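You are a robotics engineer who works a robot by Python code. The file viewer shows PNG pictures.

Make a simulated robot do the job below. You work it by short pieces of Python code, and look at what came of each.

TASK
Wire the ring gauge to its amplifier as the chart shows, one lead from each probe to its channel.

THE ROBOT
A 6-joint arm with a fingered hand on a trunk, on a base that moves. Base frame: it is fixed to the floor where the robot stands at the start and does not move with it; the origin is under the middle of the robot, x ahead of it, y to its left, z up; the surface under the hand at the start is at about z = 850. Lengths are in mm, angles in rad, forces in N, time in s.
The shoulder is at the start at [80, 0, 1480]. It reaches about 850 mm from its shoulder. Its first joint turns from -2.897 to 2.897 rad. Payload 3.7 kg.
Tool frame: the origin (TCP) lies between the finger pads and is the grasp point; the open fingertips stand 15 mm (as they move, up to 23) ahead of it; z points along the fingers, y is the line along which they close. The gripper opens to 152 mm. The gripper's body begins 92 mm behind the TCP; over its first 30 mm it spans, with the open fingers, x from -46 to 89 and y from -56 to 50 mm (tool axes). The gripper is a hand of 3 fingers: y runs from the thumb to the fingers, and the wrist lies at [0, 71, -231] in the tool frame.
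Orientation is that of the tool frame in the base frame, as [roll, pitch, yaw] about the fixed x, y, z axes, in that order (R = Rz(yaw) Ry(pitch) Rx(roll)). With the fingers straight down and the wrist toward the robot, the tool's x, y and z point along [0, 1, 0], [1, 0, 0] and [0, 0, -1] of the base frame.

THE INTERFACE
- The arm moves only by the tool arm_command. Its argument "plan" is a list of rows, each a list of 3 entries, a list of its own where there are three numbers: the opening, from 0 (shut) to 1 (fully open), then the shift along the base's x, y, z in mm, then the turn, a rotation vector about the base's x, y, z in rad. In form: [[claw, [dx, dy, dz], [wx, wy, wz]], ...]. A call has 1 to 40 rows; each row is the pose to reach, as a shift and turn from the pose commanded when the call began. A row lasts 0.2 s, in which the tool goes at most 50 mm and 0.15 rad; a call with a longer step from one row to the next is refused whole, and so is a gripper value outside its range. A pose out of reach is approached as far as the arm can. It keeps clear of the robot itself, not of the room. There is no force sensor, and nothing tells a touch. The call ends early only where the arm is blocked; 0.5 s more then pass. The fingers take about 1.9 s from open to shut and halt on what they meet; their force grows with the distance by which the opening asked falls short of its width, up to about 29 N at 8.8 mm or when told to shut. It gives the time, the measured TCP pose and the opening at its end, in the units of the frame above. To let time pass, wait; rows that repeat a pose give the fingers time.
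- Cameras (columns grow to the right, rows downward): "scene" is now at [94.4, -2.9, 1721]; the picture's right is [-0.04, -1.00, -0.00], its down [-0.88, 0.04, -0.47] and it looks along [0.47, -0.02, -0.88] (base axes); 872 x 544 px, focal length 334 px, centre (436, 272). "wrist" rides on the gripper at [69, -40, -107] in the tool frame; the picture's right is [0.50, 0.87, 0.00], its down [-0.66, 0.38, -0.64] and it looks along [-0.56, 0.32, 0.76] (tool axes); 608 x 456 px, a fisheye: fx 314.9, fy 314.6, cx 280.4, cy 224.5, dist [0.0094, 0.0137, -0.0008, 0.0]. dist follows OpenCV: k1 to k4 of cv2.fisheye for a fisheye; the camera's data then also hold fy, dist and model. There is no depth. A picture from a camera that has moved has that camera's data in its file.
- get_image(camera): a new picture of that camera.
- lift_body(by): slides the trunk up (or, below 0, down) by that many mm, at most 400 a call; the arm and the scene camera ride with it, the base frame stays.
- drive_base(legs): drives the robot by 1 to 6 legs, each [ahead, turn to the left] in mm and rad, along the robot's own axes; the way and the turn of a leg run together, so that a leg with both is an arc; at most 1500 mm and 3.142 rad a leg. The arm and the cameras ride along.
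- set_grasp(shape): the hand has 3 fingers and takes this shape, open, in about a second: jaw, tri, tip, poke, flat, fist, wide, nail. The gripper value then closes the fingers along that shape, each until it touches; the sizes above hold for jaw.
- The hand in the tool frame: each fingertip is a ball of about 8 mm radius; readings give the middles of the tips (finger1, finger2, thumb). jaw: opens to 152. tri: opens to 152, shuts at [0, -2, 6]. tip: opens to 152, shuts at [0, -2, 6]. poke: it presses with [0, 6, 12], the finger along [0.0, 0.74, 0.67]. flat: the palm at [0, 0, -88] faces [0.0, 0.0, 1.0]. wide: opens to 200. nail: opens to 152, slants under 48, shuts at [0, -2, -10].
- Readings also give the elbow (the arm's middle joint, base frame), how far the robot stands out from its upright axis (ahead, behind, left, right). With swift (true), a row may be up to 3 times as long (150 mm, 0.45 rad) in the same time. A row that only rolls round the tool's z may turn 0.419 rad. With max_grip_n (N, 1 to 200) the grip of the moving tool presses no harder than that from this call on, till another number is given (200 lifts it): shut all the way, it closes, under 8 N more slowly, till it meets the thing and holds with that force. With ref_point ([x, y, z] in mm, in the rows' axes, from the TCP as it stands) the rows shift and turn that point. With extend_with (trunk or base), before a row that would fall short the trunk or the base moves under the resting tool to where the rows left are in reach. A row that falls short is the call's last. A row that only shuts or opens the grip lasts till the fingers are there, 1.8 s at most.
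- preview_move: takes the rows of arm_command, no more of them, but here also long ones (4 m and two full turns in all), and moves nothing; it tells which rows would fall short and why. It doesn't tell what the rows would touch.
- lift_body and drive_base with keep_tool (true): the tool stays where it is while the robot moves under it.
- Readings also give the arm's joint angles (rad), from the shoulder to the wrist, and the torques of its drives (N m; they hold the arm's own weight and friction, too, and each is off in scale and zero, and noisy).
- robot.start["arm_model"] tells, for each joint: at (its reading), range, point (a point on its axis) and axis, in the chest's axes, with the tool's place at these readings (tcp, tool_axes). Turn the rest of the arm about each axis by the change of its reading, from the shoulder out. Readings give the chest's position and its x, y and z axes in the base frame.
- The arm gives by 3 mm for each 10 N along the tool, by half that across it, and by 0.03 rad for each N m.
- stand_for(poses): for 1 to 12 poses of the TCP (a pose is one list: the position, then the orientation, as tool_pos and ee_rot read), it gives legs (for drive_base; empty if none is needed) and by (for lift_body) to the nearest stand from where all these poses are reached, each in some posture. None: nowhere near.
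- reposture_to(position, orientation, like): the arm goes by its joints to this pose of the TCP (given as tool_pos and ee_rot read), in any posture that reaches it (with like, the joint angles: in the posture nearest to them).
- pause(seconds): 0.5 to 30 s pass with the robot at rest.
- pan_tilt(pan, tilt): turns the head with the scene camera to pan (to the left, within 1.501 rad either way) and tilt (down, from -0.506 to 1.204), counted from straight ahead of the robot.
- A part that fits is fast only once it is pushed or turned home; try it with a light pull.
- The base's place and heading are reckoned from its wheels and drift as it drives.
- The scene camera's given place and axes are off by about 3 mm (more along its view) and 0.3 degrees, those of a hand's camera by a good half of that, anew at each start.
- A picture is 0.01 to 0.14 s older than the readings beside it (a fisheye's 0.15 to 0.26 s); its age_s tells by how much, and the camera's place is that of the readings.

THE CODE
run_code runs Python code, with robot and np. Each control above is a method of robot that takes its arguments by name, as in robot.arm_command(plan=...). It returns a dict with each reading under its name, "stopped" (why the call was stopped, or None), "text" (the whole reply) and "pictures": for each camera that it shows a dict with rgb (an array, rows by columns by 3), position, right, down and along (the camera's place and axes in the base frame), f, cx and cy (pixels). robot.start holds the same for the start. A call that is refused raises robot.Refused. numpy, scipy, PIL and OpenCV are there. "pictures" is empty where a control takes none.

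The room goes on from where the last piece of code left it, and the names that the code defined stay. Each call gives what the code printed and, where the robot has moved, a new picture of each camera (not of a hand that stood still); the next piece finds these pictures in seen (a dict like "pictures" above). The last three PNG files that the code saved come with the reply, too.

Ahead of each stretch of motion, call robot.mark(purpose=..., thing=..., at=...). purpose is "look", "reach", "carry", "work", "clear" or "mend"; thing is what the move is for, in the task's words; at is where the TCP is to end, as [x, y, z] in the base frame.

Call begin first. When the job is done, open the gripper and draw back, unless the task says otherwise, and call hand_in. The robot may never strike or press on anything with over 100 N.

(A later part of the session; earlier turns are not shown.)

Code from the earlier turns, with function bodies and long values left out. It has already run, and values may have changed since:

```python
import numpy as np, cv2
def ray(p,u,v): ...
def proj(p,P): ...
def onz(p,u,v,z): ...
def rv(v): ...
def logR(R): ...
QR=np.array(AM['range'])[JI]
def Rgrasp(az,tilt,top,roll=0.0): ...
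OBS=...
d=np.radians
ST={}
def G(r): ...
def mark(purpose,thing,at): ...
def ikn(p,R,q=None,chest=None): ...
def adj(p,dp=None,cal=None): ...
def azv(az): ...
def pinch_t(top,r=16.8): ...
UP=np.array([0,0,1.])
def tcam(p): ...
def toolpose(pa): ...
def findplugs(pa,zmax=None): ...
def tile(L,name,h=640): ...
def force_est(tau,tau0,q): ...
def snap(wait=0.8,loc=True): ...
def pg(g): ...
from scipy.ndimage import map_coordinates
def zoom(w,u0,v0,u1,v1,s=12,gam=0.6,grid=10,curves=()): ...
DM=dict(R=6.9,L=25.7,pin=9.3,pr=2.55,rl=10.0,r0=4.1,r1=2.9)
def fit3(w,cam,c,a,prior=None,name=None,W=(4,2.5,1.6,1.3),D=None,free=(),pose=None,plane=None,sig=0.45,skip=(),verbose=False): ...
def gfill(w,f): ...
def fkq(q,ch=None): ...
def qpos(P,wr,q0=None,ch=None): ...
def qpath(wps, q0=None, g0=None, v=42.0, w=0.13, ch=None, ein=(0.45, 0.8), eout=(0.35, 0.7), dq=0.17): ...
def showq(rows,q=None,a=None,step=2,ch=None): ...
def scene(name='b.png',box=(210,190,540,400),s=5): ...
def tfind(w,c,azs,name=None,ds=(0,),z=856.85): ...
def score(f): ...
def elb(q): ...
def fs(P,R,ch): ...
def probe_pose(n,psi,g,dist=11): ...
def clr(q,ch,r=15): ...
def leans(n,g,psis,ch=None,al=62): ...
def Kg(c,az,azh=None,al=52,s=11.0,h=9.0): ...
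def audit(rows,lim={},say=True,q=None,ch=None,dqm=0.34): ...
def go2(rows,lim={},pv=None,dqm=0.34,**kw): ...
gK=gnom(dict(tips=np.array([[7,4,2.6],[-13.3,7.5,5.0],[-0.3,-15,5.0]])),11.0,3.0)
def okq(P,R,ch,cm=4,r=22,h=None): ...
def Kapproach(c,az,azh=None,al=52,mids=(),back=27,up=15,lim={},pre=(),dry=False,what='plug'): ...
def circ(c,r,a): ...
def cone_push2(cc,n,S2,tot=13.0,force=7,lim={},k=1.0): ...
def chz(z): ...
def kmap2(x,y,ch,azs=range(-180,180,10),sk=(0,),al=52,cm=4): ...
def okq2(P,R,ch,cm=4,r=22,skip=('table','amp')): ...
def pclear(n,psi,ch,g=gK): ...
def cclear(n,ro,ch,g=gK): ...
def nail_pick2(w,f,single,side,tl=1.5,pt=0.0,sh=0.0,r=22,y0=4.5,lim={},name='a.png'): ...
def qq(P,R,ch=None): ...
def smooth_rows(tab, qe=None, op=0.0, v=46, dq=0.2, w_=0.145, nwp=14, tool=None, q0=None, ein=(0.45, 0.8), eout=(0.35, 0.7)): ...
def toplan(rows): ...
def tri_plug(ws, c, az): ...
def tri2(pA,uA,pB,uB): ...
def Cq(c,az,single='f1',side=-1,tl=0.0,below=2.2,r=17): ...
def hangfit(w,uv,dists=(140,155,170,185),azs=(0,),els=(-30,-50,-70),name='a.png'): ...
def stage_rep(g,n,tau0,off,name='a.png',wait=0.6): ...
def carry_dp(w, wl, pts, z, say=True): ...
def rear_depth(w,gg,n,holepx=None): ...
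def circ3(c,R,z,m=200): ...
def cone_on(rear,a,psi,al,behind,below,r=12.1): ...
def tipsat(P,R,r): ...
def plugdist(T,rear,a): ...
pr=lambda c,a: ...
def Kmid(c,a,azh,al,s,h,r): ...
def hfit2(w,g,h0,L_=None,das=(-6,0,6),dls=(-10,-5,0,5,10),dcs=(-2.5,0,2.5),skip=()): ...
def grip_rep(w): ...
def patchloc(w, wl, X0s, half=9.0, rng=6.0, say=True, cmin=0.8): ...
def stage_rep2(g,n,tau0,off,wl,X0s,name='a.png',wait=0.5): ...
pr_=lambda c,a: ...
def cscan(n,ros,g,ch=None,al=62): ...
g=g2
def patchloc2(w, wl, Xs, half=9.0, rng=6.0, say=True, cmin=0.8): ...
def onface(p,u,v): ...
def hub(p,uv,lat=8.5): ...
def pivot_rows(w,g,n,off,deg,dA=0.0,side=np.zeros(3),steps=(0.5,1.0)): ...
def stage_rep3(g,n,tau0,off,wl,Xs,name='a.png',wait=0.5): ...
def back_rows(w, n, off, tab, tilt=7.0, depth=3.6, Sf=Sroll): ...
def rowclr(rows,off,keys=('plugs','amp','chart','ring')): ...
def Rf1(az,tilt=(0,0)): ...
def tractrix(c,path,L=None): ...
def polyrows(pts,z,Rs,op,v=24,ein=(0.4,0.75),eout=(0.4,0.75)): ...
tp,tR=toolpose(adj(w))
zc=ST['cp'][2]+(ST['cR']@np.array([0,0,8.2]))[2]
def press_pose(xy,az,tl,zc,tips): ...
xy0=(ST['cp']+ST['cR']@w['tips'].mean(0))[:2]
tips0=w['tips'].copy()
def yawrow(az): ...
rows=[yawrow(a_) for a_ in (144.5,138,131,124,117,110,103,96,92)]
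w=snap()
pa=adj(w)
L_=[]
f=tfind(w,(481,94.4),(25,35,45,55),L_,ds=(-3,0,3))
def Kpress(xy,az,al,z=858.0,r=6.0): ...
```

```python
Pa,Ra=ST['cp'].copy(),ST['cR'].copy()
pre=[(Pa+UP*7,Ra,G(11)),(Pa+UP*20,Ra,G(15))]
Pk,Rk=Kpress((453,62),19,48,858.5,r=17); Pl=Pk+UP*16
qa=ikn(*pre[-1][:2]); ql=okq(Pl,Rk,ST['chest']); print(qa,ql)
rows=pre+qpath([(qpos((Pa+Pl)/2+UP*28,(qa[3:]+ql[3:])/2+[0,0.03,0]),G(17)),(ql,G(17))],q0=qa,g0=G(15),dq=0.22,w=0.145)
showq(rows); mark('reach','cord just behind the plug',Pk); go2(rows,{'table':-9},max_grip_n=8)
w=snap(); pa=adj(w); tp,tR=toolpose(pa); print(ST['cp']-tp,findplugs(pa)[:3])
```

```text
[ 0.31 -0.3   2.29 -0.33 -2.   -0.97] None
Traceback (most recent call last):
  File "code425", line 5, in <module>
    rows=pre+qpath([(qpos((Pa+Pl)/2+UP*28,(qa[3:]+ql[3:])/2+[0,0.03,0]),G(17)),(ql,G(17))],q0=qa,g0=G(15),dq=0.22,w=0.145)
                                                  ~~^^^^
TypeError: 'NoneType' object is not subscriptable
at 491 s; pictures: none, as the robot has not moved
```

```python
Pk,Rk=Kpress((453,62),17,51,858.5,r=17); Pl=Pk+UP*15; ql=okq(Pl,Rk,ST['chest']); print(ql,Pl)
qa=ikn(Pa,Ra)
tab=[(0.1,Pa+[1,1,10],-0.3,-1.93,-0.93),(0.3,Pa+[14,10,27],-0.05,-1.93,-0.72),(0.7,(428,45,890),0.47,-1.93,-0.27)]
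rows=smooth_rows(tab,qe=ql,op=lambda t:G(min(17,11+30*t)),dq=0.24,w_=0.145,ein=(0.3,0.6))
showq(rows); mark('reach','cord just behind the plug',Pk); go2(rows,{'table':-9},max_grip_n=8)
w=snap(); pa=adj(w); tp,tR=toolpose(pa); print(ST['cp']-tp,findplugs(pa)[:3])
```

```text
[ 0.59 -0.24  2.    0.76 -1.91  0.07] [453.66  62.2  883.88]
0 [373.   4. 875.] [ 0.33 -0.33  2.26 -0.3  -1.93 -0.93] z [ 0.5  0.1 -0.9] 
2 [380.   9. 888.] [ 0.41 -0.35  2.31 -0.15 -1.93 -0.8 ] z [ 0.6  0.1 -0.8] 
4 [393.  18. 892.] [ 0.5  -0.35  2.29  0.05 -1.93 -0.63] z [ 0.7  0.1 -0.7] 
6 [410.  32. 891.] [ 0.55 -0.33  2.23  0.27 -1.93 -0.46] z [ 0.7  0.2 -0.7] 
8 [429.  45. 890.] [ 0.58 -0.3   2.14  0.48 -1.93 -0.26] z [ 0.7  0.2 -0.6] 
10 [445.  57. 887.] [ 0.59 -0.26  2.05  0.67 -1.92 -0.05] z [ 0.7  0.2 -0.6] 
12 [454.  62. 884.] [ 0.59 -0.24  2.    0.76 -1.91  0.07] z [ 0.7  0.2 -0.6] 
rows 13 q end [ 0.59 -0.24  2.    0.76 -1.91  0.07] q5 -1.93..-1.91 q6 -0.93..0.07 elbow 0.05 {'gauge': (29, 24, 12), 'table': (20, 24, 7)}
[ 2.19 -0.19 -0.8 ] [(array([659.29, 154.67, 856.6 ]), np.int32(41), array([379.98,   5.76])), (array([655.22, 128.26, 856.6 ]), np.int32(28), array([386.54,  32.71])), (array([651.1 ,  60.85, 856.6 ]), np.int32(49), array([403.35, 102.96]))]
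at 494 s; pictures: scene, wrist
```

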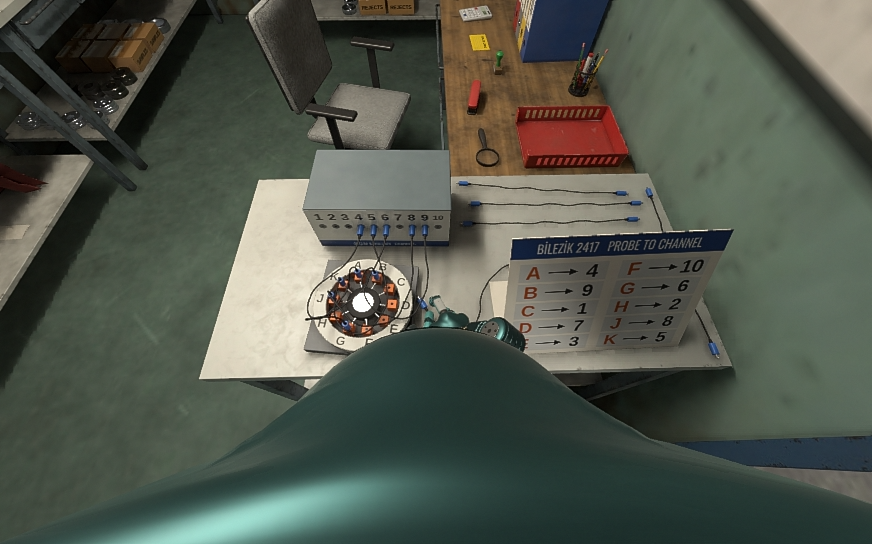

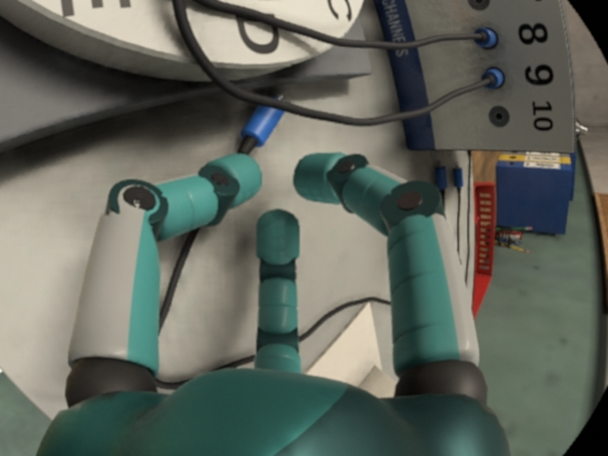

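```python
L_=[]; f=tfind(w,onz(pa,262,123,856.85),(35,43,50),L_,ds=(-3,0,3)); print(f); tile(L_,'a.png',h=300)
print([np.round(onz(pa,*uv,z_),1) for uv,z_ in (((245,150),856.8),((192,235),853),((175,280),852),((164,320),852))]); print(w['tips']@tR.T+tp)
```

```text
{'c': array([482.74,  94.12, 856.85]), 'a': array([0.89, 0.45, 0.  ]), 'n': 54, 'inl': 41.26972620099626, 'rms': 0.46, 'az': 26.798339515105365, 'sd': array([0.2, 0.5])}
[array([465.2,  84.5, 856.8]), array([421.8,  60.4, 853. ]), array([403.9,  46.1, 852. ]), array([388.6,  32.5, 852. ])]
[[467.1   66.5  893.89]
 [455.58  47.71 873.84]
 [446.59  76.43 873.82]]
at 494 s; pictures: a.png
```

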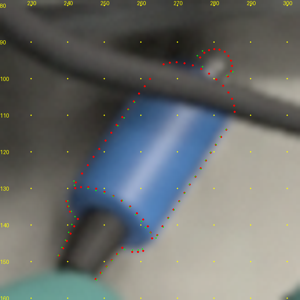

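```python
off=ST['cp']-tp; off[2]=-0.4; tau0=ST['r']['joint torques']
def KP(xy,az,al,z,r,op): P,R=Kpress(xy,az,al,z,r); return (P+off,R,op)
xy=(446,74.3)
rows=[KP((449,70),19,51,866,17,G(17)),KP(xy,20,51,859.2,17,G(17)),KP(xy,20,51,858.6,12,G(12)),KP(xy,20,51,858.2,8,G(8.5)),KP(xy,20,51,857.6,6,0.0)]
go2(rows,{'table':-9},max_grip_n=8); w=snap(wait=0.4); grip_rep(w); print('force',force_est(ST['r']['joint torques'],tau0,ST['q']),ST['cp']-ST['p'])
zoom(w,190,90,370,260,s=4,gam=0.7).save('a.png')
rows=[KP(xy_,az_,al_,857.8,6,0.0) for xy_,az_,al_ in (((444,68),16,51),((444,54),9,50),((449,37),2,49),((456,20),-5,48),((461,7),-11,47),((457,1),-14,46),((447,3),-14,45))]
mark('work','steer the plug to the middle of the lane by its cord',rows[-1][0]); go2(rows,{'table':-9},max_grip_n=8)
w=snap(); zoom(w,190,90,370,260,s=4,gam=0.7).save('b.png')
```

```text
rows 5 q end [ 0.59 -0.26  1.94  0.74 -1.88 -0.03] q5 -1.90..-1.88 q6 -0.03..0.03 elbow 0.15 {'gauge': (16, 24, 1), 'table': (8, 24, 4), 'ring': (28, 23, 1)}
gap 10.2 r [7.96 9.63 8.51] z [4.3 4.5 3.8] half 7.84
force [-0.05 -0.16 -5.96] [ 0.63  0.23 -1.53]
rows 7 q end [ 0.58 -0.33  2.05  0.68 -1.59  0.51] q5 -1.84..-1.56 q6 0.01..0.51 elbow 0.08 {'gauge': (21, 24, 0), 'table': (8, 24, 0)}
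at 497 s; pictures: scene, wrist, a.png, b.png
```

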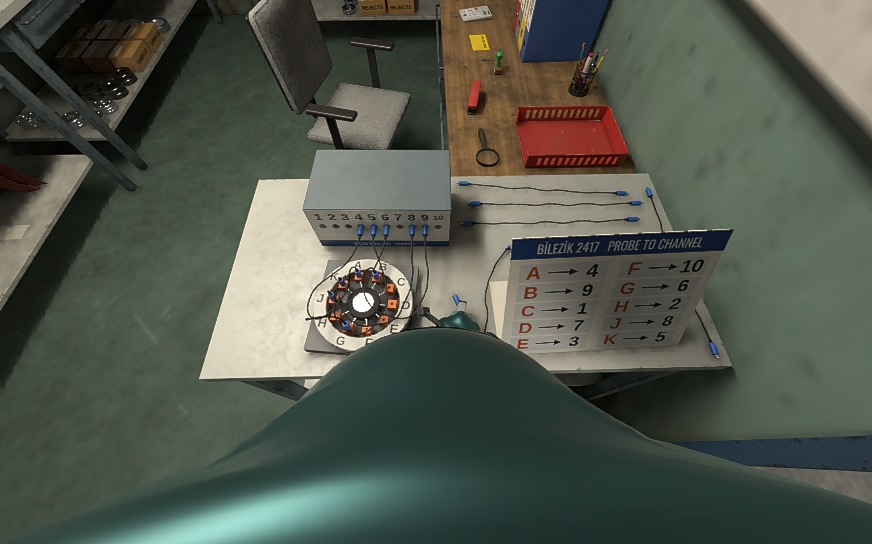

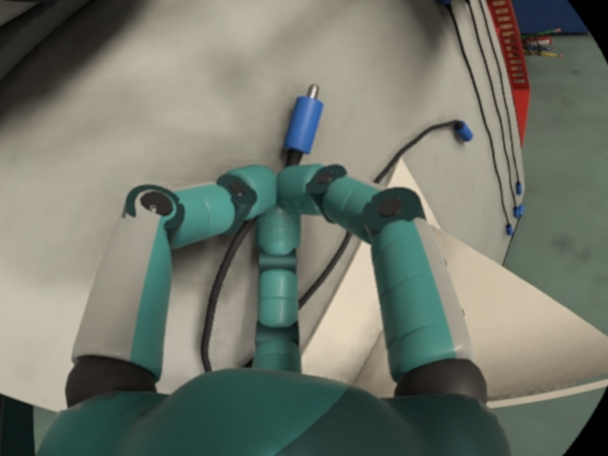

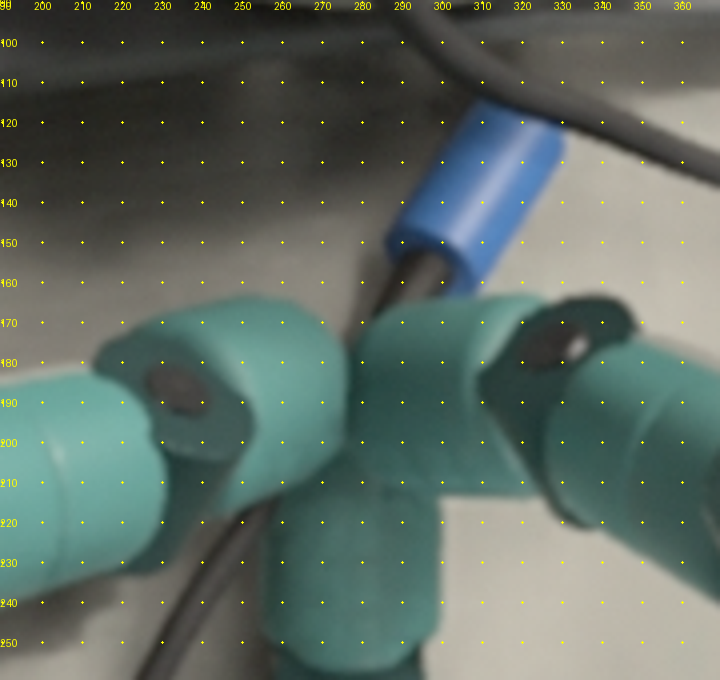

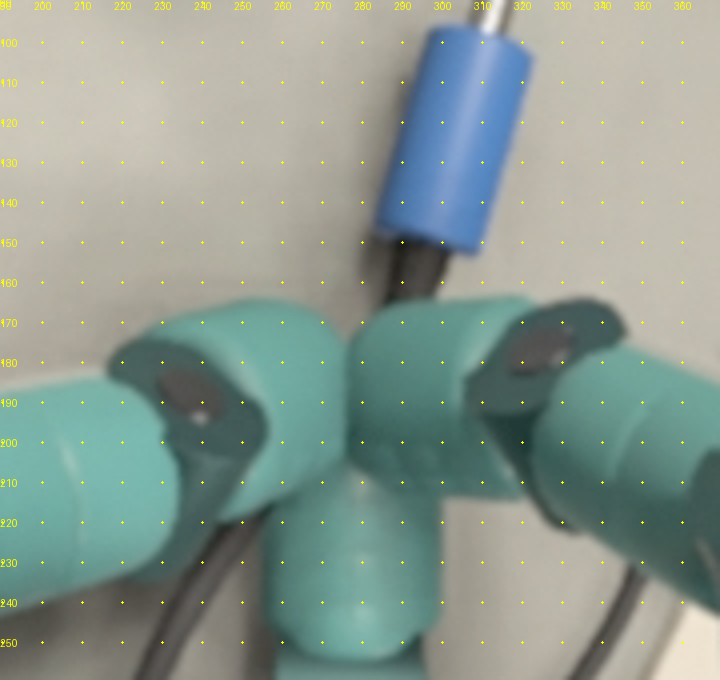

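```python
pa=adj(w); L_=[]; tp,tR=toolpose(pa); c0=onz(pa,303,124,860)
o=[fit3(w,pa,c0,azv(d(a_))*np.cos(e_)+UP*np.sin(e_),prior=lambda c,a:np.array([((c-a*12.85)[2]-857.5)/1.5]),pose=(tp,tR),W=(4,2.5,1.4)) for a_ in (0,12,24) for e_ in (0.05,0.25)]
f3=max(o,key=score); print(f3)
print([np.round(onz(pa,*uv,852)[:2]) for uv in ((245,228),(222,270),(207,330),(208,370),(250,365),(305,300),(345,242),(380,178),(420,135),(452,123))])
print(tfind(w,onz(pa,463,131,856.85),(-90,-70,-50,-110),ds=(-4,0,4)))
for az in (5,15,25): print(az,fs(*Kg((488,8,856.85),az,az,49),ST['chest']),'|',fs(*Kg((488,8,856.85),az,az-10,49),ST['chest']))
```

```text
{'c': array([486.63,   7.87, 858.55]), 'a': array([0.94, 0.34, 0.07]), 'n': 77, 'inl': 66.31225329042887, 'rms': 0.37, 'az': 19.6287454934884, 'sd': array([0.9, 1.1])}
[array([430.,   3.]), array([408.,   3.]), array([379.,  -6.]), array([358., -19.]), array([367., -44.]), array([414., -58.]), array([457., -67.]), array([509., -71.]), array([570., -97.]), array([ 627., -143.])]
{'c': array([ 634.86, -163.25,  856.85]), 'a': array([ 0.34, -0.94, -0.  ]), 'n': 51, 'inl': 42.92812353250188, 'rms': 0.31, 'az': -70.07701479614543, 'sd': array([0.8, 1.4])}
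5 [ 0.62 -0.15  1.89  0.74 -1.8   0.2 ] (30, 'chart', 33) | [ 0.56 -0.22  1.95  0.73 -1.63  0.37] (48, 'chart', 32)
15 [ 0.66 -0.07  1.81  0.73 -1.94  0.04] (11, 'chart', 33) | [ 0.62 -0.15  1.89  0.74 -1.8   0.2 ] (29, 'chart', 33)
25 -- | [ 0.66 -0.07  1.81  0.73 -1.94  0.04] (11, 'chart', 33)
at 497 s; pictures: none, as the robot has not moved
```

```python
cN=np.array([478.,12,856.85]); Pk,Rk=Kg(cN,5,3,49,11); Pl=Pk-Rk[:,2]*12+UP*10
r1=[KP((442,8),-11,44,857.8,6,0.0),KP((437,12),-8,43,857.8,6,0.0),KP((437,12),-8,43,861,14,G(14)),KP((440,12),-6,44,868,20,G(20))]
rows=r1+[((r1[-1][0]+Pl)/2+UP*3,rv(logR(Rk@r1[-1][1].T)*0.5)@r1[-1][1],G(22)),(Pl,Rk,G(22))]
go2(rows[:2],{'table':-9},max_grip_n=8); mark('reach','plug for probe F',Pk); go2(rows[2:],{'table':-9},max_grip_n=8)
w=snap(); pa=adj(w); bl=[b for b in findplugs(pa) if np.linalg.norm(b[0][:2]-cN[:2])<50]; print(bl)
L_=[]; f=tfind(w,bl[0][0],(-10,0,10,20,30),L_,ds=(-4,0,4)); print(f,ST['cp']-toolpose(pa)[0]); tile(L_,'a.png',h=360)
```

```text
rows 2 q end [ 0.61 -0.32  2.06  0.69 -1.72  0.43] q5 -1.72..-1.65 q6 0.43..0.47 elbow 0.09 {'table': (15, 24, 0)}
rows 4 q end [ 0.65 -0.21  2.01  0.75 -1.84  0.25] q5 -1.84..-1.73 q6 0.25..0.46 elbow 0.10 {'table': (20, 24, 0)}
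[]
Traceback (most recent call last):
  File "code430", line 6, in <module>
    L_=[]; f=tfind(w,bl[0][0],(-10,0,10,20,30),L_,ds=(-4,0,4)); print(f,ST['cp']-toolpose(pa)[0]); tile(L_,'a.png',h=360)
                     ~~^^^
IndexError: list index out of range
at 499 s; pictures: scene, wrist
```

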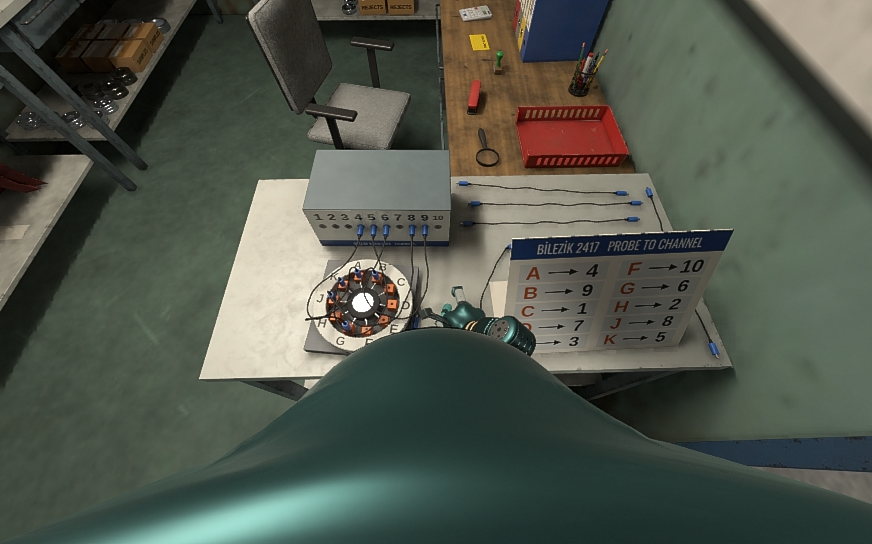

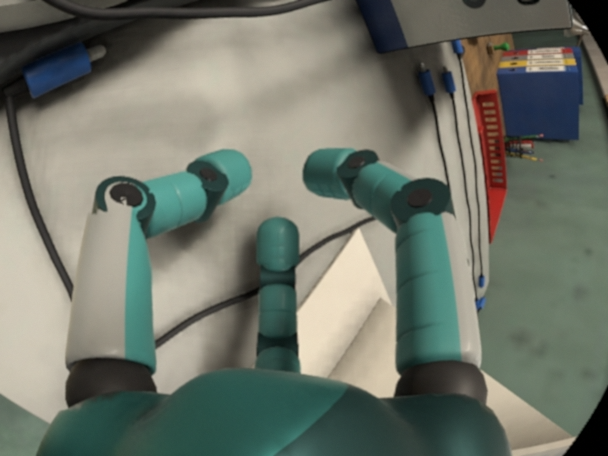

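```python
L_=[]; f=tfind(w,onz(pa,58,70,856.85),(-30,-15,0,15),L_,ds=(-4,0,4)); print(f); 
CP=np.array([onz(pa,*uv,z_) for uv,z_ in (((15,88),856),((9,100),854),((14,135),852.5),((22,175),852),((42,230),852),((68,285),852),((160,341),852),((205,315),852),((255,293),852),((305,256),852),((345,231),852),((372,220),852))]); print(np.round(CP[:,:2]).tolist())
print('plate',[np.round(onz(pa,*uv,850)[:2]) for uv in ((0,83),(110,30))], OBS['gauge'][0]+OBS['gauge'][1]@[-116,-116,0])
zoom(w,0,0,160,300,s=4,gam=0.5,grid=20).save('a.png'); s_=scene('b.png',box=(340,230,540,370),s=7)
```

```text
{'c': array([432.96, 112.58, 856.85]), 'a': array([ 0.98, -0.21,  0.  ]), 'n': 53, 'inl': 44.29254341260025, 'rms': 0.35, 'az': -12.212544682337057, 'sd': array([0.1, 0.4])}
[[415.0, 117.0], [411.0, 115.0], [404.0, 103.0], [397.0, 88.0], [388.0, 66.0], [378.0, 42.0], [385.0, -13.0], [412.0, -24.0], [441.0, -41.0], [483.0, -55.0], [523.0, -72.0], [555.0, -91.0]]
plate [array([412., 125.]), array([465., 116.])] [350.97 134.64 860.  ]
at 499 s; pictures: a.png, b.png
```

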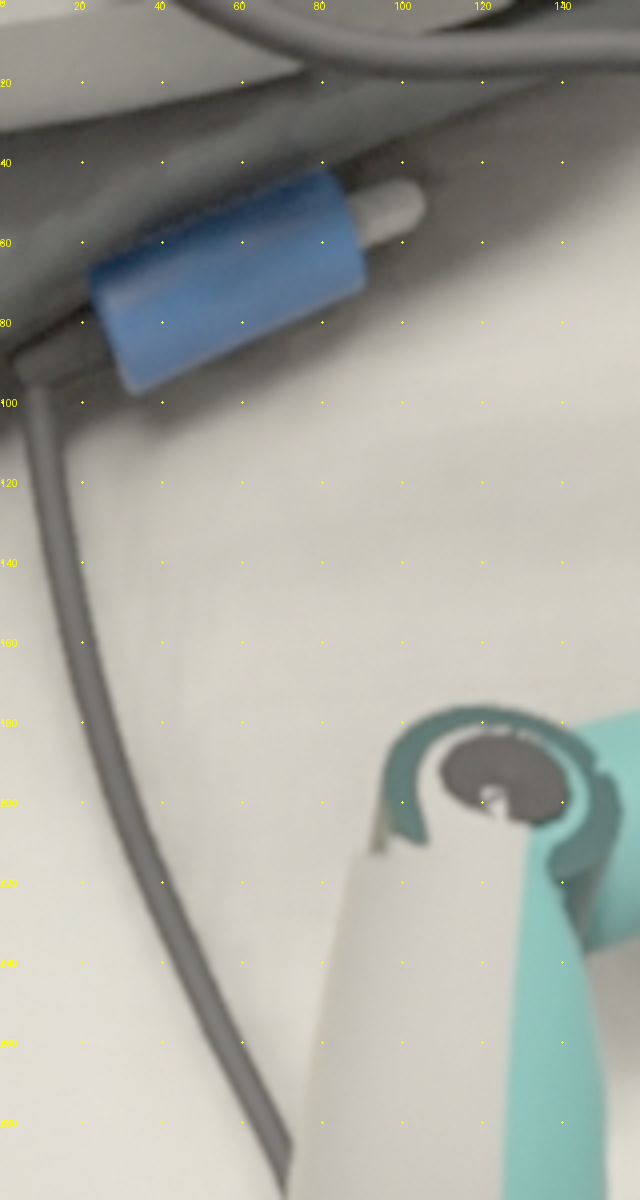

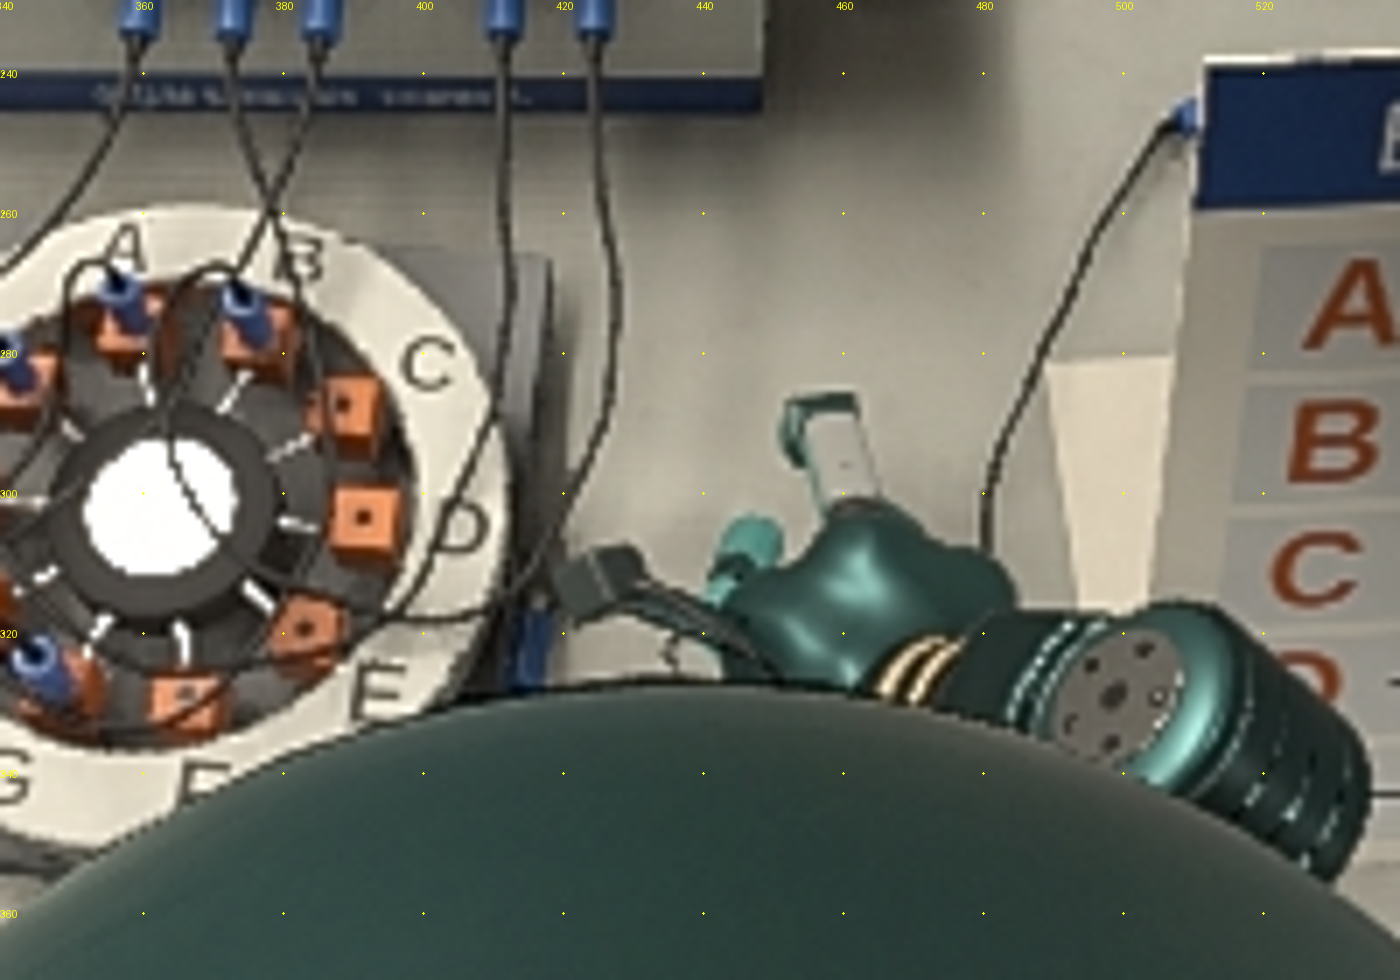

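```python
def cordwidth(p,pts,hw=9):
    I=(p['rgb'].astype(float).mean(2)/255)**2.2; pa=adj(p); pts=np.array(pts,float); o=np.asarray(pa['position']); out=[]
    for i,P in enumerate(pts):
        t=pts[min(i+1,len(pts)-1)]-pts[max(i-1,0)]; t/=np.linalg.norm(t); nr=np.array([-t[1],t[0]]); s=np.arange(-hw,hw+.01,.1)
        pr=np.mean([map_coordinates(I,(P+t*k+s[:,None]*nr).T[::-1],order=1,mode='nearest') for k in (-2,-1,0,1,2)],0); j=np.argmin(np.where(np.abs(s)<5,pr,9)); e=[]
        for sg,bg in ((-1,pr[:12].mean()),(1,pr[-12:].mean())):
            k=j
            while 0<k<len(s)-1 and pr[k]<(bg+pr[max(0,j-10):j+10].mean())/2: k+=sg
            e.append(P+s[k]*nr)
        m=(e[0]+e[1])/2; r0=ray(pa,*m); rt=ray(pa,*(m+t))-r0; rt/=np.linalg.norm(rt); nn_=np.cross(r0,rt); ang=abs((ray(pa,*e[1])-ray(pa,*e[0]))@nn_)
        Dt=(851.7-o[2])/r0[2]; out.append((m,ang,Dt,r0)); print(np.round(m,1),'width on table %.2f'%(ang*Dt),'dist %.0f'%Dt,'rz %.2f'%r0[2])
    return out
o1=cordwidth(w,[(10,108),(12,122),(14,140),(19,165),(26,192),(34,212),(44,235),(55,258),(66,280)])
o2=cordwidth(w,[(168,336),(185,325),(205,315),(225,305),(245,297)]); o3=cordwidth(w,[(310,252),(325,242),(340,234)],hw=7)
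```

```text
[ 14.9 107.3] width on table 2.19 dist 146 rz -0.97
[ 12.1 122. ] width on table 4.43 dist 145 rz -0.98
[ 14.9 139.8] width on table 4.51 dist 143 rz -0.99
[ 20.2 164.7] width on table 4.35 dist 142 rz -0.99
[ 27.5 191.5] width on table 4.25 dist 142 rz -1.00
[ 34.6 211.7] width on table 4.32 dist 142 rz -0.99
[ 44.5 234.8] width on table 4.26 dist 143 rz -0.99
[ 55. 258.] width on table 4.31 dist 145 rz -0.97
[ 66. 280.] width on table 4.23 dist 148 rz -0.96
[167.6 335.4] width on table 4.33 dist 169 rz -0.83
[184.4 323.9] width on table 4.41 dist 171 rz -0.83
[203.9 312.8] width on table 4.10 dist 173 rz -0.82
[224.4 303.7] width on table 4.24 dist 178 rz -0.79
[244.7 296.2] width on table 4.25 dist 184 rz -0.77
[309.1 250.6] width on table 4.21 dist 210 rz -0.67
[324.3 240.8] width on table 4.26 dist 220 rz -0.64
[339.7 233.5] width on table 4.19 dist 232 rz -0.61
at 499 s; pictures: none, as the robot has not moved
```

```python
print([np.round(onz(s_,*uv,z_),1) for uv,z_ in (((506.5,247.5),856.85),((509.5,245.8),856.85),((500,256),852),((494,268),852))], onz(pa,481,303,856.85))
for az in (-60,-70,-80):
    print(az,[fs(*Kg((643,-166,856.85),az,az,al),ST['chest']) for al in (49,)],[fs(*Kg((643,-166,856.85),az,az,49),ST['chest']+[0,0,90])])
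for P in ((600,-110,1320),(560,-20,1300),(520,0,1150)):
    for wr_ in ((0.2,-0.6,2.0),(0.2,-1.0,2.0),(0.2,-1.4,2.0)):
        try: q=qpos(P,np.array(wr_)); print(P,np.round(q,2),np.round(fkq(q)[1][:,2],2),np.round(fkq(q)[1]@g['a'],2),clr(q,ST['chest']),round(elb(q),2))
        except AssertionError as e: print(P,wr_,'no')
```

```text
[array([ 632.4, -143.3,  856.8]), array([ 637.3, -152.3,  856.8]), array([ 609.7, -122.7,  852. ]), array([ 574.1, -101.1,  852. ])] [ 802.92 -601.91  856.85]
-60 ["[ 0.36  0.3   1.33  0.26 -0.95  1.37] (-12, 'chart', 12)"] ["[ 0.36  0.4   0.82  0.41 -0.55  1.17] (-15, 'chart', 12)"]
-70 ["[ 0.29  0.34  1.28  0.07 -0.89  1.67] (10, 'chart', 12)"] ["[ 0.29  0.45  0.73  0.12 -0.45  1.6 ] (7, 'chart', 12)"]
-80 ["[ 0.24  0.4   1.18 -0.13 -0.86  1.97] (31, 'chart', 11)"] ["[ 0.24  0.56  0.52 -0.28 -0.37  2.14] (27, 'chart', 11)"]
(600, -110, 1320) [ 0.27  0.2   2.42  0.2  -0.6   2.  ] [ 0.73 -0.68  0.04] [-0.   -0.96  0.28] {} 0.59
(600, -110, 1320) [ 0.29  0.32  2.5   0.2  -1.    2.  ] [ 0.73 -0.68 -0.1 ] [ 0.07 -0.96  0.28] {} 0.71
(600, -110, 1320) [ 0.3   0.48  2.53  0.2  -1.4   2.  ] [ 0.7  -0.67 -0.25] [ 0.14 -0.95  0.27] {} 0.87
(560, -20, 1300) (0.2, -0.6, 2.0) no
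(560, -20, 1300) (0.2, -1.0, 2.0) no
(560, -20, 1300) (0.2, -1.4, 2.0) no
(520, 0, 1150) (0.2, -0.6, 2.0) no
(520, 0, 1150) (0.2, -1.0, 2.0) no
(520, 0, 1150) (0.2, -1.4, 2.0) no
at 499 s; pictures: none, as the robot has not moved
```

```python
print(QR.T)
leans('F',gK,(-110,-96,-85,-75,-60)); print([(p_,pclear('F',p_,ST['chest'])) for p_ in (-110,-96,-85,-75,-60)])
for P in ((600,-110,1320),(570,-50,1310),(540,20,1270),(500,90,1210),(455,170,1110),(425,210,1020)):
    o=[]
    for q4 in (-0.4,0.2,0.8):
        for q5 in (-0.3,-0.9,-1.4,-1.9):
            try:
                q=qpos(P,np.array([q4,q5,2.3]))
                if elb(q)>0.02: o.append((q4,q5,np.round(q[:3],2).tolist()))
            except AssertionError: pass
    print(P,o)
```

```text
[[-2.86 -1.15  0.03 -2.86 -2.01 -3.  ]
 [ 2.86  2.16  2.57  2.86  0.96  3.  ]]
-110 [ 0.05 -0.44  2.21  0.79 -0.87  2.9 ] {'ring': (1, 17)} ELBOW || --
-96 [ 0.16 -0.31  2.12  0.98 -1.18  2.68] {'ring': (1, 17)} || [-0.03 -0.29  2.26  0.67 -1.19  2.91] {'ring': (16, 17)}
-85 [ 0.18 -0.2   2.04  1.06 -1.37  2.59] {'ring': (1, 17)} || [ 0.02 -0.2   2.19  0.82 -1.36  2.74] {'ring': (16, 17)}
-75 [ 0.18 -0.1   1.95  1.12 -1.51  2.52] {'ring': (1, 17)} || [ 0.04 -0.12  2.12  0.91 -1.5   2.63] {'ring': (16, 17)}
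-60 [ 0.13  0.04  1.79  1.17 -1.7   2.42] {'ring': (1, 17), 'plugs': (24, 22)} || [ 0.03 -0.    1.99  1.01 -1.68  2.49] {'ring': (17, 17), 'plugs': (21, 23)}
[(-110, None), (-96, (28, 1)), (-85, (24, 1)), (-75, (20, 1)), (-60, (15, 1))]
(600, -110, 1320) [(-0.4, -0.3, [0.15, 0.17, 2.27]), (-0.4, -0.9, [0.07, 0.35, 2.4]), (-0.4, -1.4, [0.06, 0.58, 2.41]), (-0.4, -1.9, [0.09, 0.89, 2.21]), (0.2, -0.3, [0.29, 0.15, 2.36]), (0.2, -0.9, [0.32, 0.31, 2.51]), (0.2, -1.4, [0.33, 0.53, 2.53]), (0.2, -1.9, [0.31, 0.8, 2.42]), (0.8, -0.3, [0.46, 0.15, 2.36]), (0.8, -0.9, [0.59, 0.33, 2.46]), (0.8, -1.4, [0.61, 0.56, 2.47]), (0.8, -1.9, [0.55, 0.83, 2.36])]
(570, -50, 1310) [(-0.4, -0.3, [0.02, 0.02, 2.42]), (-0.4, -1.9, [-0.04, 0.75, 2.51]), (0.2, -0.3, [0.18, 0.01, 2.51]), (0.8, -0.3, [0.37, 0.01, 2.51])]
(540, 20, 1270) [(-0.4, -0.3, [-0.15, -0.19, 2.53])]
(500, 90, 1210) []
(455, 170, 1110) []
(425, 210, 1020) [(-0.4, -1.4, [-0.97, -0.27, 2.5]), (-0.4, -1.9, [-0.92, 0.05, 2.36]), (0.2, -1.9, [-0.55, 0.01, 2.54]), (0.8, -1.9, [-0.16, 0.02, 2.49])]
at 499 s; pictures: none, as the robot has not moved
```

```python
mids=[(0.2,(500,15,905),G(22)),(0.5,(560,-15,915),G(22)),(0.8,(615,-95,910),G(22))]
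rows=Kapproach((640,-163),-68,-78,49,mids,dry=True,lim={'chart':15})
```

```text
0 [475.  14. 893.] [ 0.59 -0.21  2.04  0.71 -1.8   0.32] z [ 0.7 -0.  -0.7] 
2 [502.  14. 905.] [ 0.37 -0.19  2.1   0.56 -1.66  0.62] z [ 0.7 -0.2 -0.7] 
4 [541.   2. 910.] [ 0.21 -0.1   2.04  0.39 -1.5   0.95] z [ 0.6 -0.4 -0.7] 
6 [570. -32. 917.] [ 0.18 -0.01  1.95  0.27 -1.38  1.19] z [ 0.6 -0.5 -0.7] 
8 [597. -70. 914.] [ 0.17  0.1   1.79  0.15 -1.27  1.43] z [ 0.4 -0.6 -0.6] 
10 [ 621. -104.  909.] [ 0.17  0.22  1.6   0.02 -1.15  1.68] z [ 0.3 -0.7 -0.7] 
12 [ 633. -135.  905.] [ 0.19  0.32  1.44 -0.09 -1.04  1.9 ] z [ 0.2 -0.7 -0.7] 
13 [ 635. -142.  904.] [ 0.2   0.34  1.4  -0.12 -1.02  1.95] z [ 0.2 -0.7 -0.7] 
rows 14 q end [ 0.2   0.34  1.4  -0.12 -1.02  1.95] q5 -1.80..-1.02 q6 0.32..1.95 elbow 0.20 {'amp': (-8, 34, 9)}
Traceback (most recent call last):
  File "code435", line 2, in <module>
    rows=Kapproach((640,-163),-68,-78,49,mids,dry=True,lim={'chart':15})
  File "code232", line 8, in Kapproach
    if dry: showq(rows,q=qa); audit(list(pre)+rows,lim); return rows
                              ~~~~~^^^^^^^^^^^^^^^^^^^^
  File "code195", line 15, in audit
    if bad: raise RuntimeError('audit: '+'; '.join(bad))
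            ^^^^^^^^^^^^^^^^^^^^^^^^^^^^^^^^^^^^^^^^^^^^
RuntimeError: audit: amp (-8, 34, 9)
at 499 s; pictures: none, as the robot has not moved
```

```python
mids=[(0.2,(500,12,905),G(22)),(0.52,(548,-30,912),G(22)),(0.8,(594,-108,910),G(22))]
rows=Kapproach((640,-163),-68,-78,49,mids,dry=True,lim={'chart':20})
w,f=Kapproach((640,-163),-68,-78,49,mids,lim={'chart':20},what='plug for probe F')
```

```text
0 [475.  13. 893.] [ 0.59 -0.21  2.04  0.72 -1.8   0.32] z [ 0.7 -0.  -0.7] 
2 [502.  11. 905.] [ 0.39 -0.19  2.1   0.57 -1.66  0.61] z [ 0.7 -0.2 -0.7] 
4 [529.  -6. 907.] [ 0.24 -0.13  2.05  0.4  -1.51  0.93] z [ 0.6 -0.4 -0.7] 
6 [552. -38. 913.] [ 0.2  -0.06  1.99  0.28 -1.39  1.18] z [ 0.6 -0.5 -0.7] 
8 [572. -77. 913.] [ 0.21  0.04  1.86  0.16 -1.28  1.4 ] z [ 0.4 -0.6 -0.6] 
10 [ 598. -113.  910.] [ 0.21  0.16  1.68  0.03 -1.16  1.65] z [ 0.3 -0.7 -0.6] 
12 [ 628. -138.  905.] [ 0.2   0.3   1.46 -0.09 -1.04  1.89] z [ 0.2 -0.7 -0.7] 
13 [ 635. -142.  904.] [ 0.2   0.34  1.4  -0.12 -1.02  1.95] z [ 0.2 -0.7 -0.7] 
rows 14 q end [ 0.2   0.34  1.4  -0.12 -1.02  1.95] q5 -1.80..-1.02 q6 0.32..1.95 elbow 0.20 {'amp': (14, 34, 9)}
rows 14 q end [ 0.2   0.34  1.4  -0.12 -1.02  1.95] q5 -1.80..-1.02 q6 0.32..1.95 elbow 0.20 {'amp': (14, 34, 9)}
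{'c': array([ 637.69, -160.06,  856.85]), 'a': array([ 0.34, -0.94,  0.  ]), 'n': 39, 'inl': 35.46235054434498, 'rms': 0.18, 'az': -69.85709981673813, 'sd': array([0.2, 0.5])} cmd-tool [ 2.25 -1.61 -1.53]
at 503 s; pictures: scene, wrist, a.png
```

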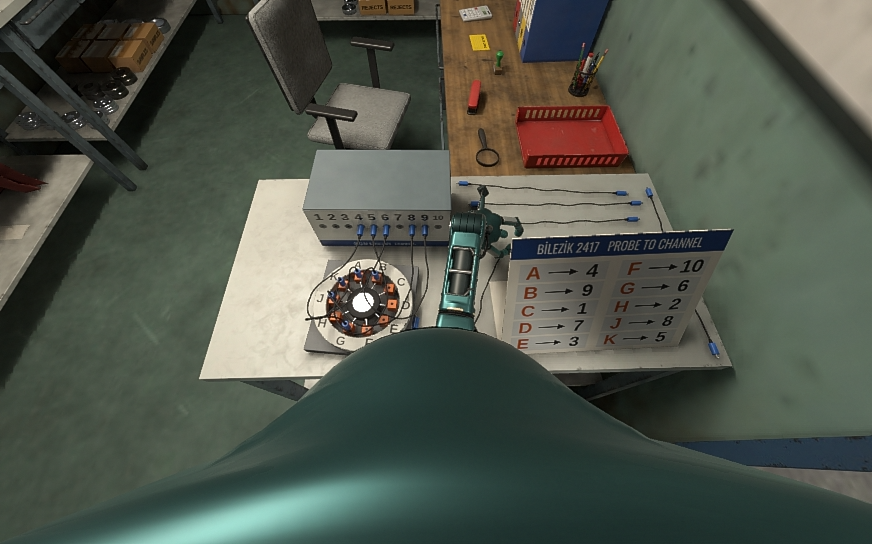

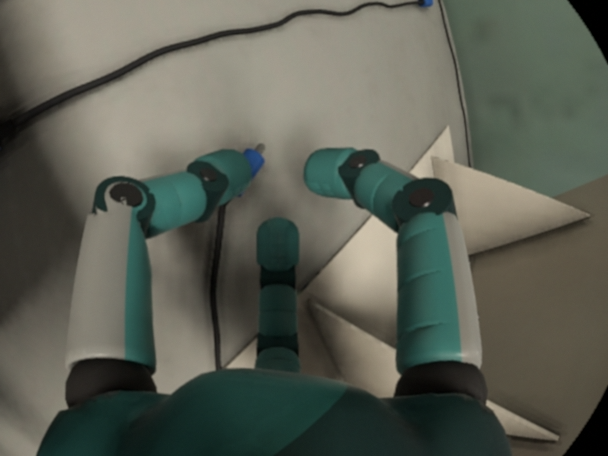

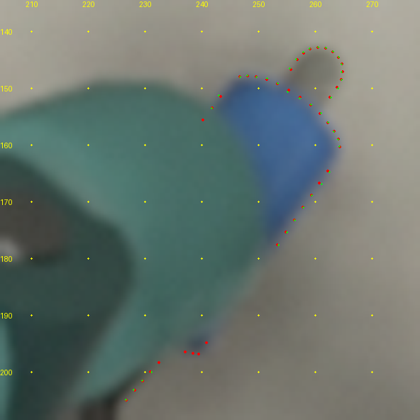

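```python
def Kgrasp2(w,f,azh=None,al=49,s=11.0,press=3.5,lim={},rf=12.4,force=8):
    off=ST['cp']-toolpose(adj(w))[0]; off[2]=np.clip(off[2],-1.5,1)*0.6
    Pk,Rk=Kg(f['c'],f['az'],azh,al,s,9.0); Pk=Pk+off*[0.7,0.7,1]; Pa,Ra=ST['cp'],ST['cR']; dz=0.5*np.sin(d(al)); D=Pk-Pa; dR=logR(Rk@Ra.T); rows=[]
    fr=((0.45,0.3),(0.9,0.7)) if np.linalg.norm(D)>14 or np.linalg.norm(dR)>0.14 else ((0.7,0.5),)
    for a_,b_ in fr: rows.append((Pa+D*[a_,a_,b_],rv(dR*min(1,a_*1.15))@Ra,G(22)))
    rows+=[(Pk,Rk,G(22)),(Pk-UP*(dz*2.5+press*0.4),Rk,G(19.5)),(Pk-UP*(dz*5+press*0.8),Rk,G(17)),(Pk-UP*(dz*6+press),Rk,G(rf))]
    go2(rows,{**{'table':-3},**lim},max_grip_n=force)
    w=snap(); pa=adj(w); tp,tR=toolpose(pa); Tt=w['tips']@tR.T+tp; az_=f['az'] if azh is None else (f['az']+azh)/2; a=azv(d(az_)); l=np.cross(UP,a); c0=f['c']+l*((Tt[1:].mean(0)-f['c'])@l); L_=[]
    f2=tfind(w,c0,(az_,),L_,ds=(-2,0,2.5),z=f['c'][2]); fg=(Tt-f2['c'])@np.stack([f2['a'],np.cross(UP,f2['a']),UP],1)
    print('cmd-tool',ST['cp']-tp,'c',f2['c'],'az %.1f n %d rms %.2f'%(f2['az'],f2['n'],f2['rms']),'fingers',fg.ravel(),'s=%.1f h=%.1f'%(fg[1:,0].mean()+DM['L']/2,fg[1:,2].mean())); tile(L_,'a.png',h=420); grip_rep(w)
    g=gfill(w,dict(c=tR.T@(f2['c']-tp),a=tR.T@f2['a'],rms=f2['rms'],n=f2['n'])); g['h']=float(fg[1:,2].mean()); return w,f2,g
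w,f2,g=Kgrasp2(w,f,azh=-74,al=49,lim={'chart':12}); pg(g)
```

```text
rows 6 q end [ 0.26  0.34  1.24 -0.02 -0.85  1.8 ] q5 -0.97..-0.85 q6 1.80..1.87 elbow 0.72 {'chart': (22, 12, 1), 'table': (10, 24, 5)}
cmd-tool [ 0.2  -0.36 -2.87] c [ 639.02 -159.15  856.85] az -70.5 n 43 rms 0.46 fingers [  5.47  -0.98  16.18  -2.42 -12.64   1.84  -0.96  12.96   2.78] s=11.2 h=2.3
gap 21.8 r [ 7.53 14.62 15.3 ] z [0.4 4.3 3.7] half 12.83
c [-6.99 -4.56  6.79] a [0.6  0.27 0.76] tip [ 6.36  1.51 23.73] rms 0.46 43 alpha 49.1 fing [  5.47  -0.84  16.19  -2.42 -12.63   1.95  -0.97  12.99   2.67]
at 504 s; pictures: scene, wrist, a.png
```

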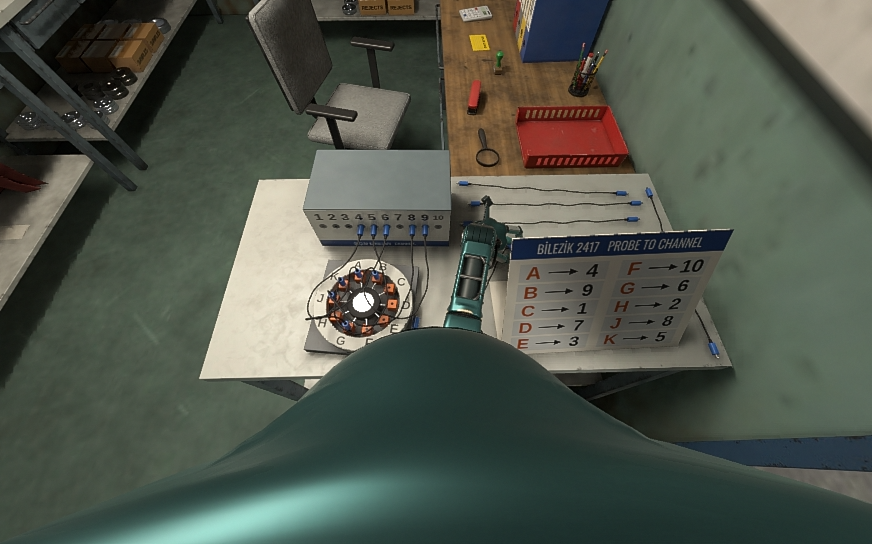

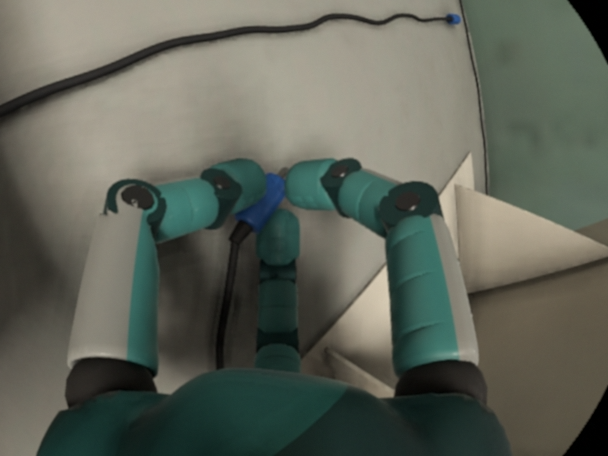

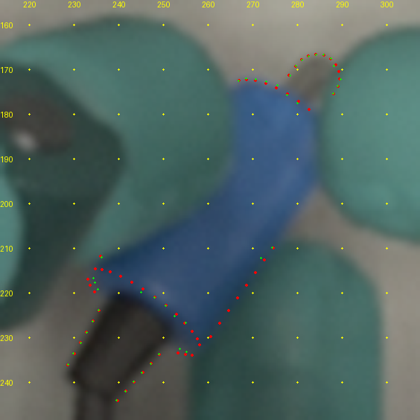

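```python
w=snap(); grip_rep(w); print(w['tips'], [np.round(proj(tcam(w),t),1) for t in w['tips']])
n='F'; psi=-85; Ph,Rh=probe_pose(n,psi,g,14); qh=okq(Ph,Rh,ST['chest'],cm=-50); print(Ph,qh)
Pa,Ra=ST['cp'].copy(),ST['cR'].copy(); op=ST['cg']; pre=[(Pa+UP*6,Ra,op),(Pa+UP*18,Ra,op)]; q0=ikn(*pre[-1][:2]); print(q0)
tab=[(0.12,(640,-150,1000),0.0,-0.9,1.82),(0.25,(632,-150,1170),0.05,-0.85,1.85),(0.38,(618,-160,1310),0.1,-0.9,1.9),(0.44,(603,-125,1328),0.15,-1.1,1.95),(0.56,(612,10,1290),0.3,-1.5,2.05),(0.68,(615,150,1190),0.55,-1.75,2.2),(0.8,(545,215,1085),0.8,-1.8,2.35),(0.9,(455,222,1000),1.0,-1.7,2.5)]
rows=pre+smooth_rows(tab,qe=qh,op=op,q0=q0,nwp=26,v=44,dq=0.2,ein=(0.6,))
showq(rows,a=g['a']); audit(rows,{'table':-3}); print(len(rows))
```

```text
gap 21.8 r [ 7.53 14.62 15.3 ] z [0.4 4.3 3.7] half 12.83
[[  6.5   3.8   0.4]
 [-13.    6.7   4.3]
 [  0.2 -15.3   3.7]] [array([292.8, 197.4]), array([276.3, 224.4]), array([246.9, 185.3])]
[412.61 211.71 932.39] [ 0.2  -0.16  2.05  1.07 -1.43  2.7 ]
[ 0.26  0.34  1.32 -0.02 -0.93  1.8 ]
Traceback (most recent call last):
  File "code438", line 5, in <module>
    rows=pre+smooth_rows(tab,qe=qh,op=op,q0=q0,nwp=26,v=44,dq=0.2,ein=(0.6,))
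             ~~~~~~~~~~~^^^^^^^^^^^^^^^^^^^^^^^^^^^^^^^^^^^^^^^^^^^^^^^^^^^^^
  File "code302", line 9, in smooth_rows
    for _ in range(5 if np.any(tool) else 1): q=qpos(P,y[3:]); P=y[:3]-fkq(q)[1]@tool
                                                ~~~~^^^^^^^^^
  File "code127", line 8, in qpos
    s_=least_squares(lambda x:fkq(np.r_[x,wr],ch)[0]-P,x0,bounds=(QR[:3,0]+[0,0,0.2],QR[:3,1]-0.03)); assert s_.cost<2,('unreachable',P,s_.fun); return np.r_[s_.x,wr]
                                                                                                             ^^^^^^^^^
AssertionError: ('unreachable', array([ 606.94,  -63.55, 1315.88]), array([ 6.54, -2.07, -0.94]))
at 504 s; pictures: none, as the robot has not moved
```

```python
tab=[(0.12,(640,-150,1000),0.0,-0.9,1.82),(0.25,(632,-150,1170),0.03,-0.8,1.85),(0.38,(612,-160,1310),0.05,-0.6,1.9),(0.44,(600,-125,1326),0.08,-0.6,1.95),(0.56,(635,10,1290),0.3,-0.8,2.05),(0.68,(640,150,1185),0.55,-1.35,2.2),(0.8,(560,215,1080),0.8,-1.75,2.35),(0.9,(460,222,995),1.0,-1.7,2.55)]
rows=pre+smooth_rows(tab,qe=qh,op=op,q0=q0,nwp=26,v=44,dq=0.2,ein=(0.6,))
showq(rows,a=g['a']); audit(rows,{'table':-3}); print(len(rows))
```

```text
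0 [ 639. -160.  871.] [ 0.26  0.34  1.27 -0.02 -0.88  1.8 ] z [ 0.2 -0.7 -0.7] az -70 el 0
2 [ 639. -157.  906.] [ 0.26  0.3   1.43 -0.01 -0.93  1.8 ] z [ 0.3 -0.7 -0.6] az -70 el 2
4 [ 640. -150.  992.] [ 0.25  0.2   1.75 -0.   -0.9   1.82] z [ 0.4 -0.8 -0.5] az -71 el 8
6 [ 638. -150. 1079.] [ 0.26  0.18  1.97  0.01 -0.86  1.83] z [ 0.5 -0.8 -0.4] az -74 el 14
8 [ 632. -150. 1165.] [ 0.26  0.18  2.13  0.03 -0.8   1.85] z [ 0.6 -0.8 -0.2] az -78 el 19
10 [ 624. -155. 1251.] [ 0.28  0.22  2.23  0.04 -0.69  1.87] z [ 0.6 -0.8 -0.1] az -84 el 24
12 [ 602. -141. 1324.] [ 0.28  0.25  2.35  0.07 -0.6   1.93] z [ 0.6 -0.8  0.1] az -88 el 24
14 [ 618.  -59. 1313.] [ 0.16  0.21  2.43  0.18 -0.67  2.  ] z [ 0.8 -0.6  0. ] az -74 el 18
16 [ 635.   18. 1287.] [ 0.07  0.21  2.46  0.31 -0.82  2.06] z [ 0.9 -0.4 -0.1] az -59 el 10
18 [ 638.   83. 1247.] [ 0.01  0.23  2.47  0.42 -1.04  2.12] z [ 0.9 -0.2 -0.3] az -47 el 2
20 [ 640.  134. 1202.] [-0.04  0.3   2.41  0.51 -1.27  2.18] z [ 0.8 -0.  -0.5] az -37 el -7
22 [ 632.  173. 1159.] [-0.06  0.37  2.31  0.61 -1.48  2.24] z [ 0.7  0.1 -0.7] az -30 el -18
24 [ 594.  202. 1113.] [-0.09  0.38  2.25  0.71 -1.68  2.29] z [ 0.5  0.1 -0.9] az -25 el -29
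26 [ 537.  219. 1059.] [-0.08  0.29  2.21  0.85 -1.75  2.39] z [ 0.2  0.2 -0.9] az -22 el -44
28 [ 477.  222. 1011.] [-0.02  0.15  2.18  0.97 -1.72  2.51] z [ 0.   0.3 -0.9] az -23 el -60
30 [440. 221. 973.] [ 0.05  0.03  2.1   1.03 -1.65  2.6 ] z [-0.1  0.5 -0.9] az -31 el -74
32 [419. 216. 945.] [ 0.15 -0.09  2.06  1.07 -1.51  2.67] z [-0.1  0.6 -0.8] az -40 el -85
34 [413. 212. 932.] [ 0.2  -0.16  2.05  1.07 -1.43  2.7 ] z [-0.1  0.6 -0.8] az -142 el -90
rows 35 q end [ 0.2  -0.16  2.05  1.07 -1.43  2.7 ] q5 -1.75..-0.60 q6 1.80..2.70 elbow 0.23 {'chart': (19, 13, 3), 'table': (16, 24, 0), 'ring': (17, 17, 34)}
35
at 504 s; pictures: none, as the robot has not moved
```

```python
tab1=[(0.3,(640,-150,1000),0.0,-0.9,1.82),(0.63,(634,-150,1170),0.03,-0.8,1.85),(0.9,(622,-158,1285),0.05,-0.65,1.9),(1.0,(612,-155,1318),0.06,-0.6,1.92)]
rows=pre+smooth_rows(tab1,op=op,q0=q0,nwp=12,v=44,dq=0.2,ein=(0.6,),eout=(0.2,0.3,0.4,0.55,0.75))
mark('carry','plug to probe F, trailing the other plug free',Ph)
go2(rows,{'table':-3},max_grip_n=8); w=snap(wait=1.0); grip_rep(w)
s_=scene('b.png',box=(380,120,600,340),s=5)
```

```text
rows 16 q end [ 0.3   0.28  2.29  0.06 -0.6   1.92] q5 -0.93..-0.60 q6 1.80..1.92 elbow 0.57 {'chart': (19, 13, 3), 'table': (16, 24, 0)}
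gap 16.3 r [11.58 16.18 14.81] z [4.3 5.5 4.7] half 13.46
at 510 s; pictures: scene, wrist, b.png
```

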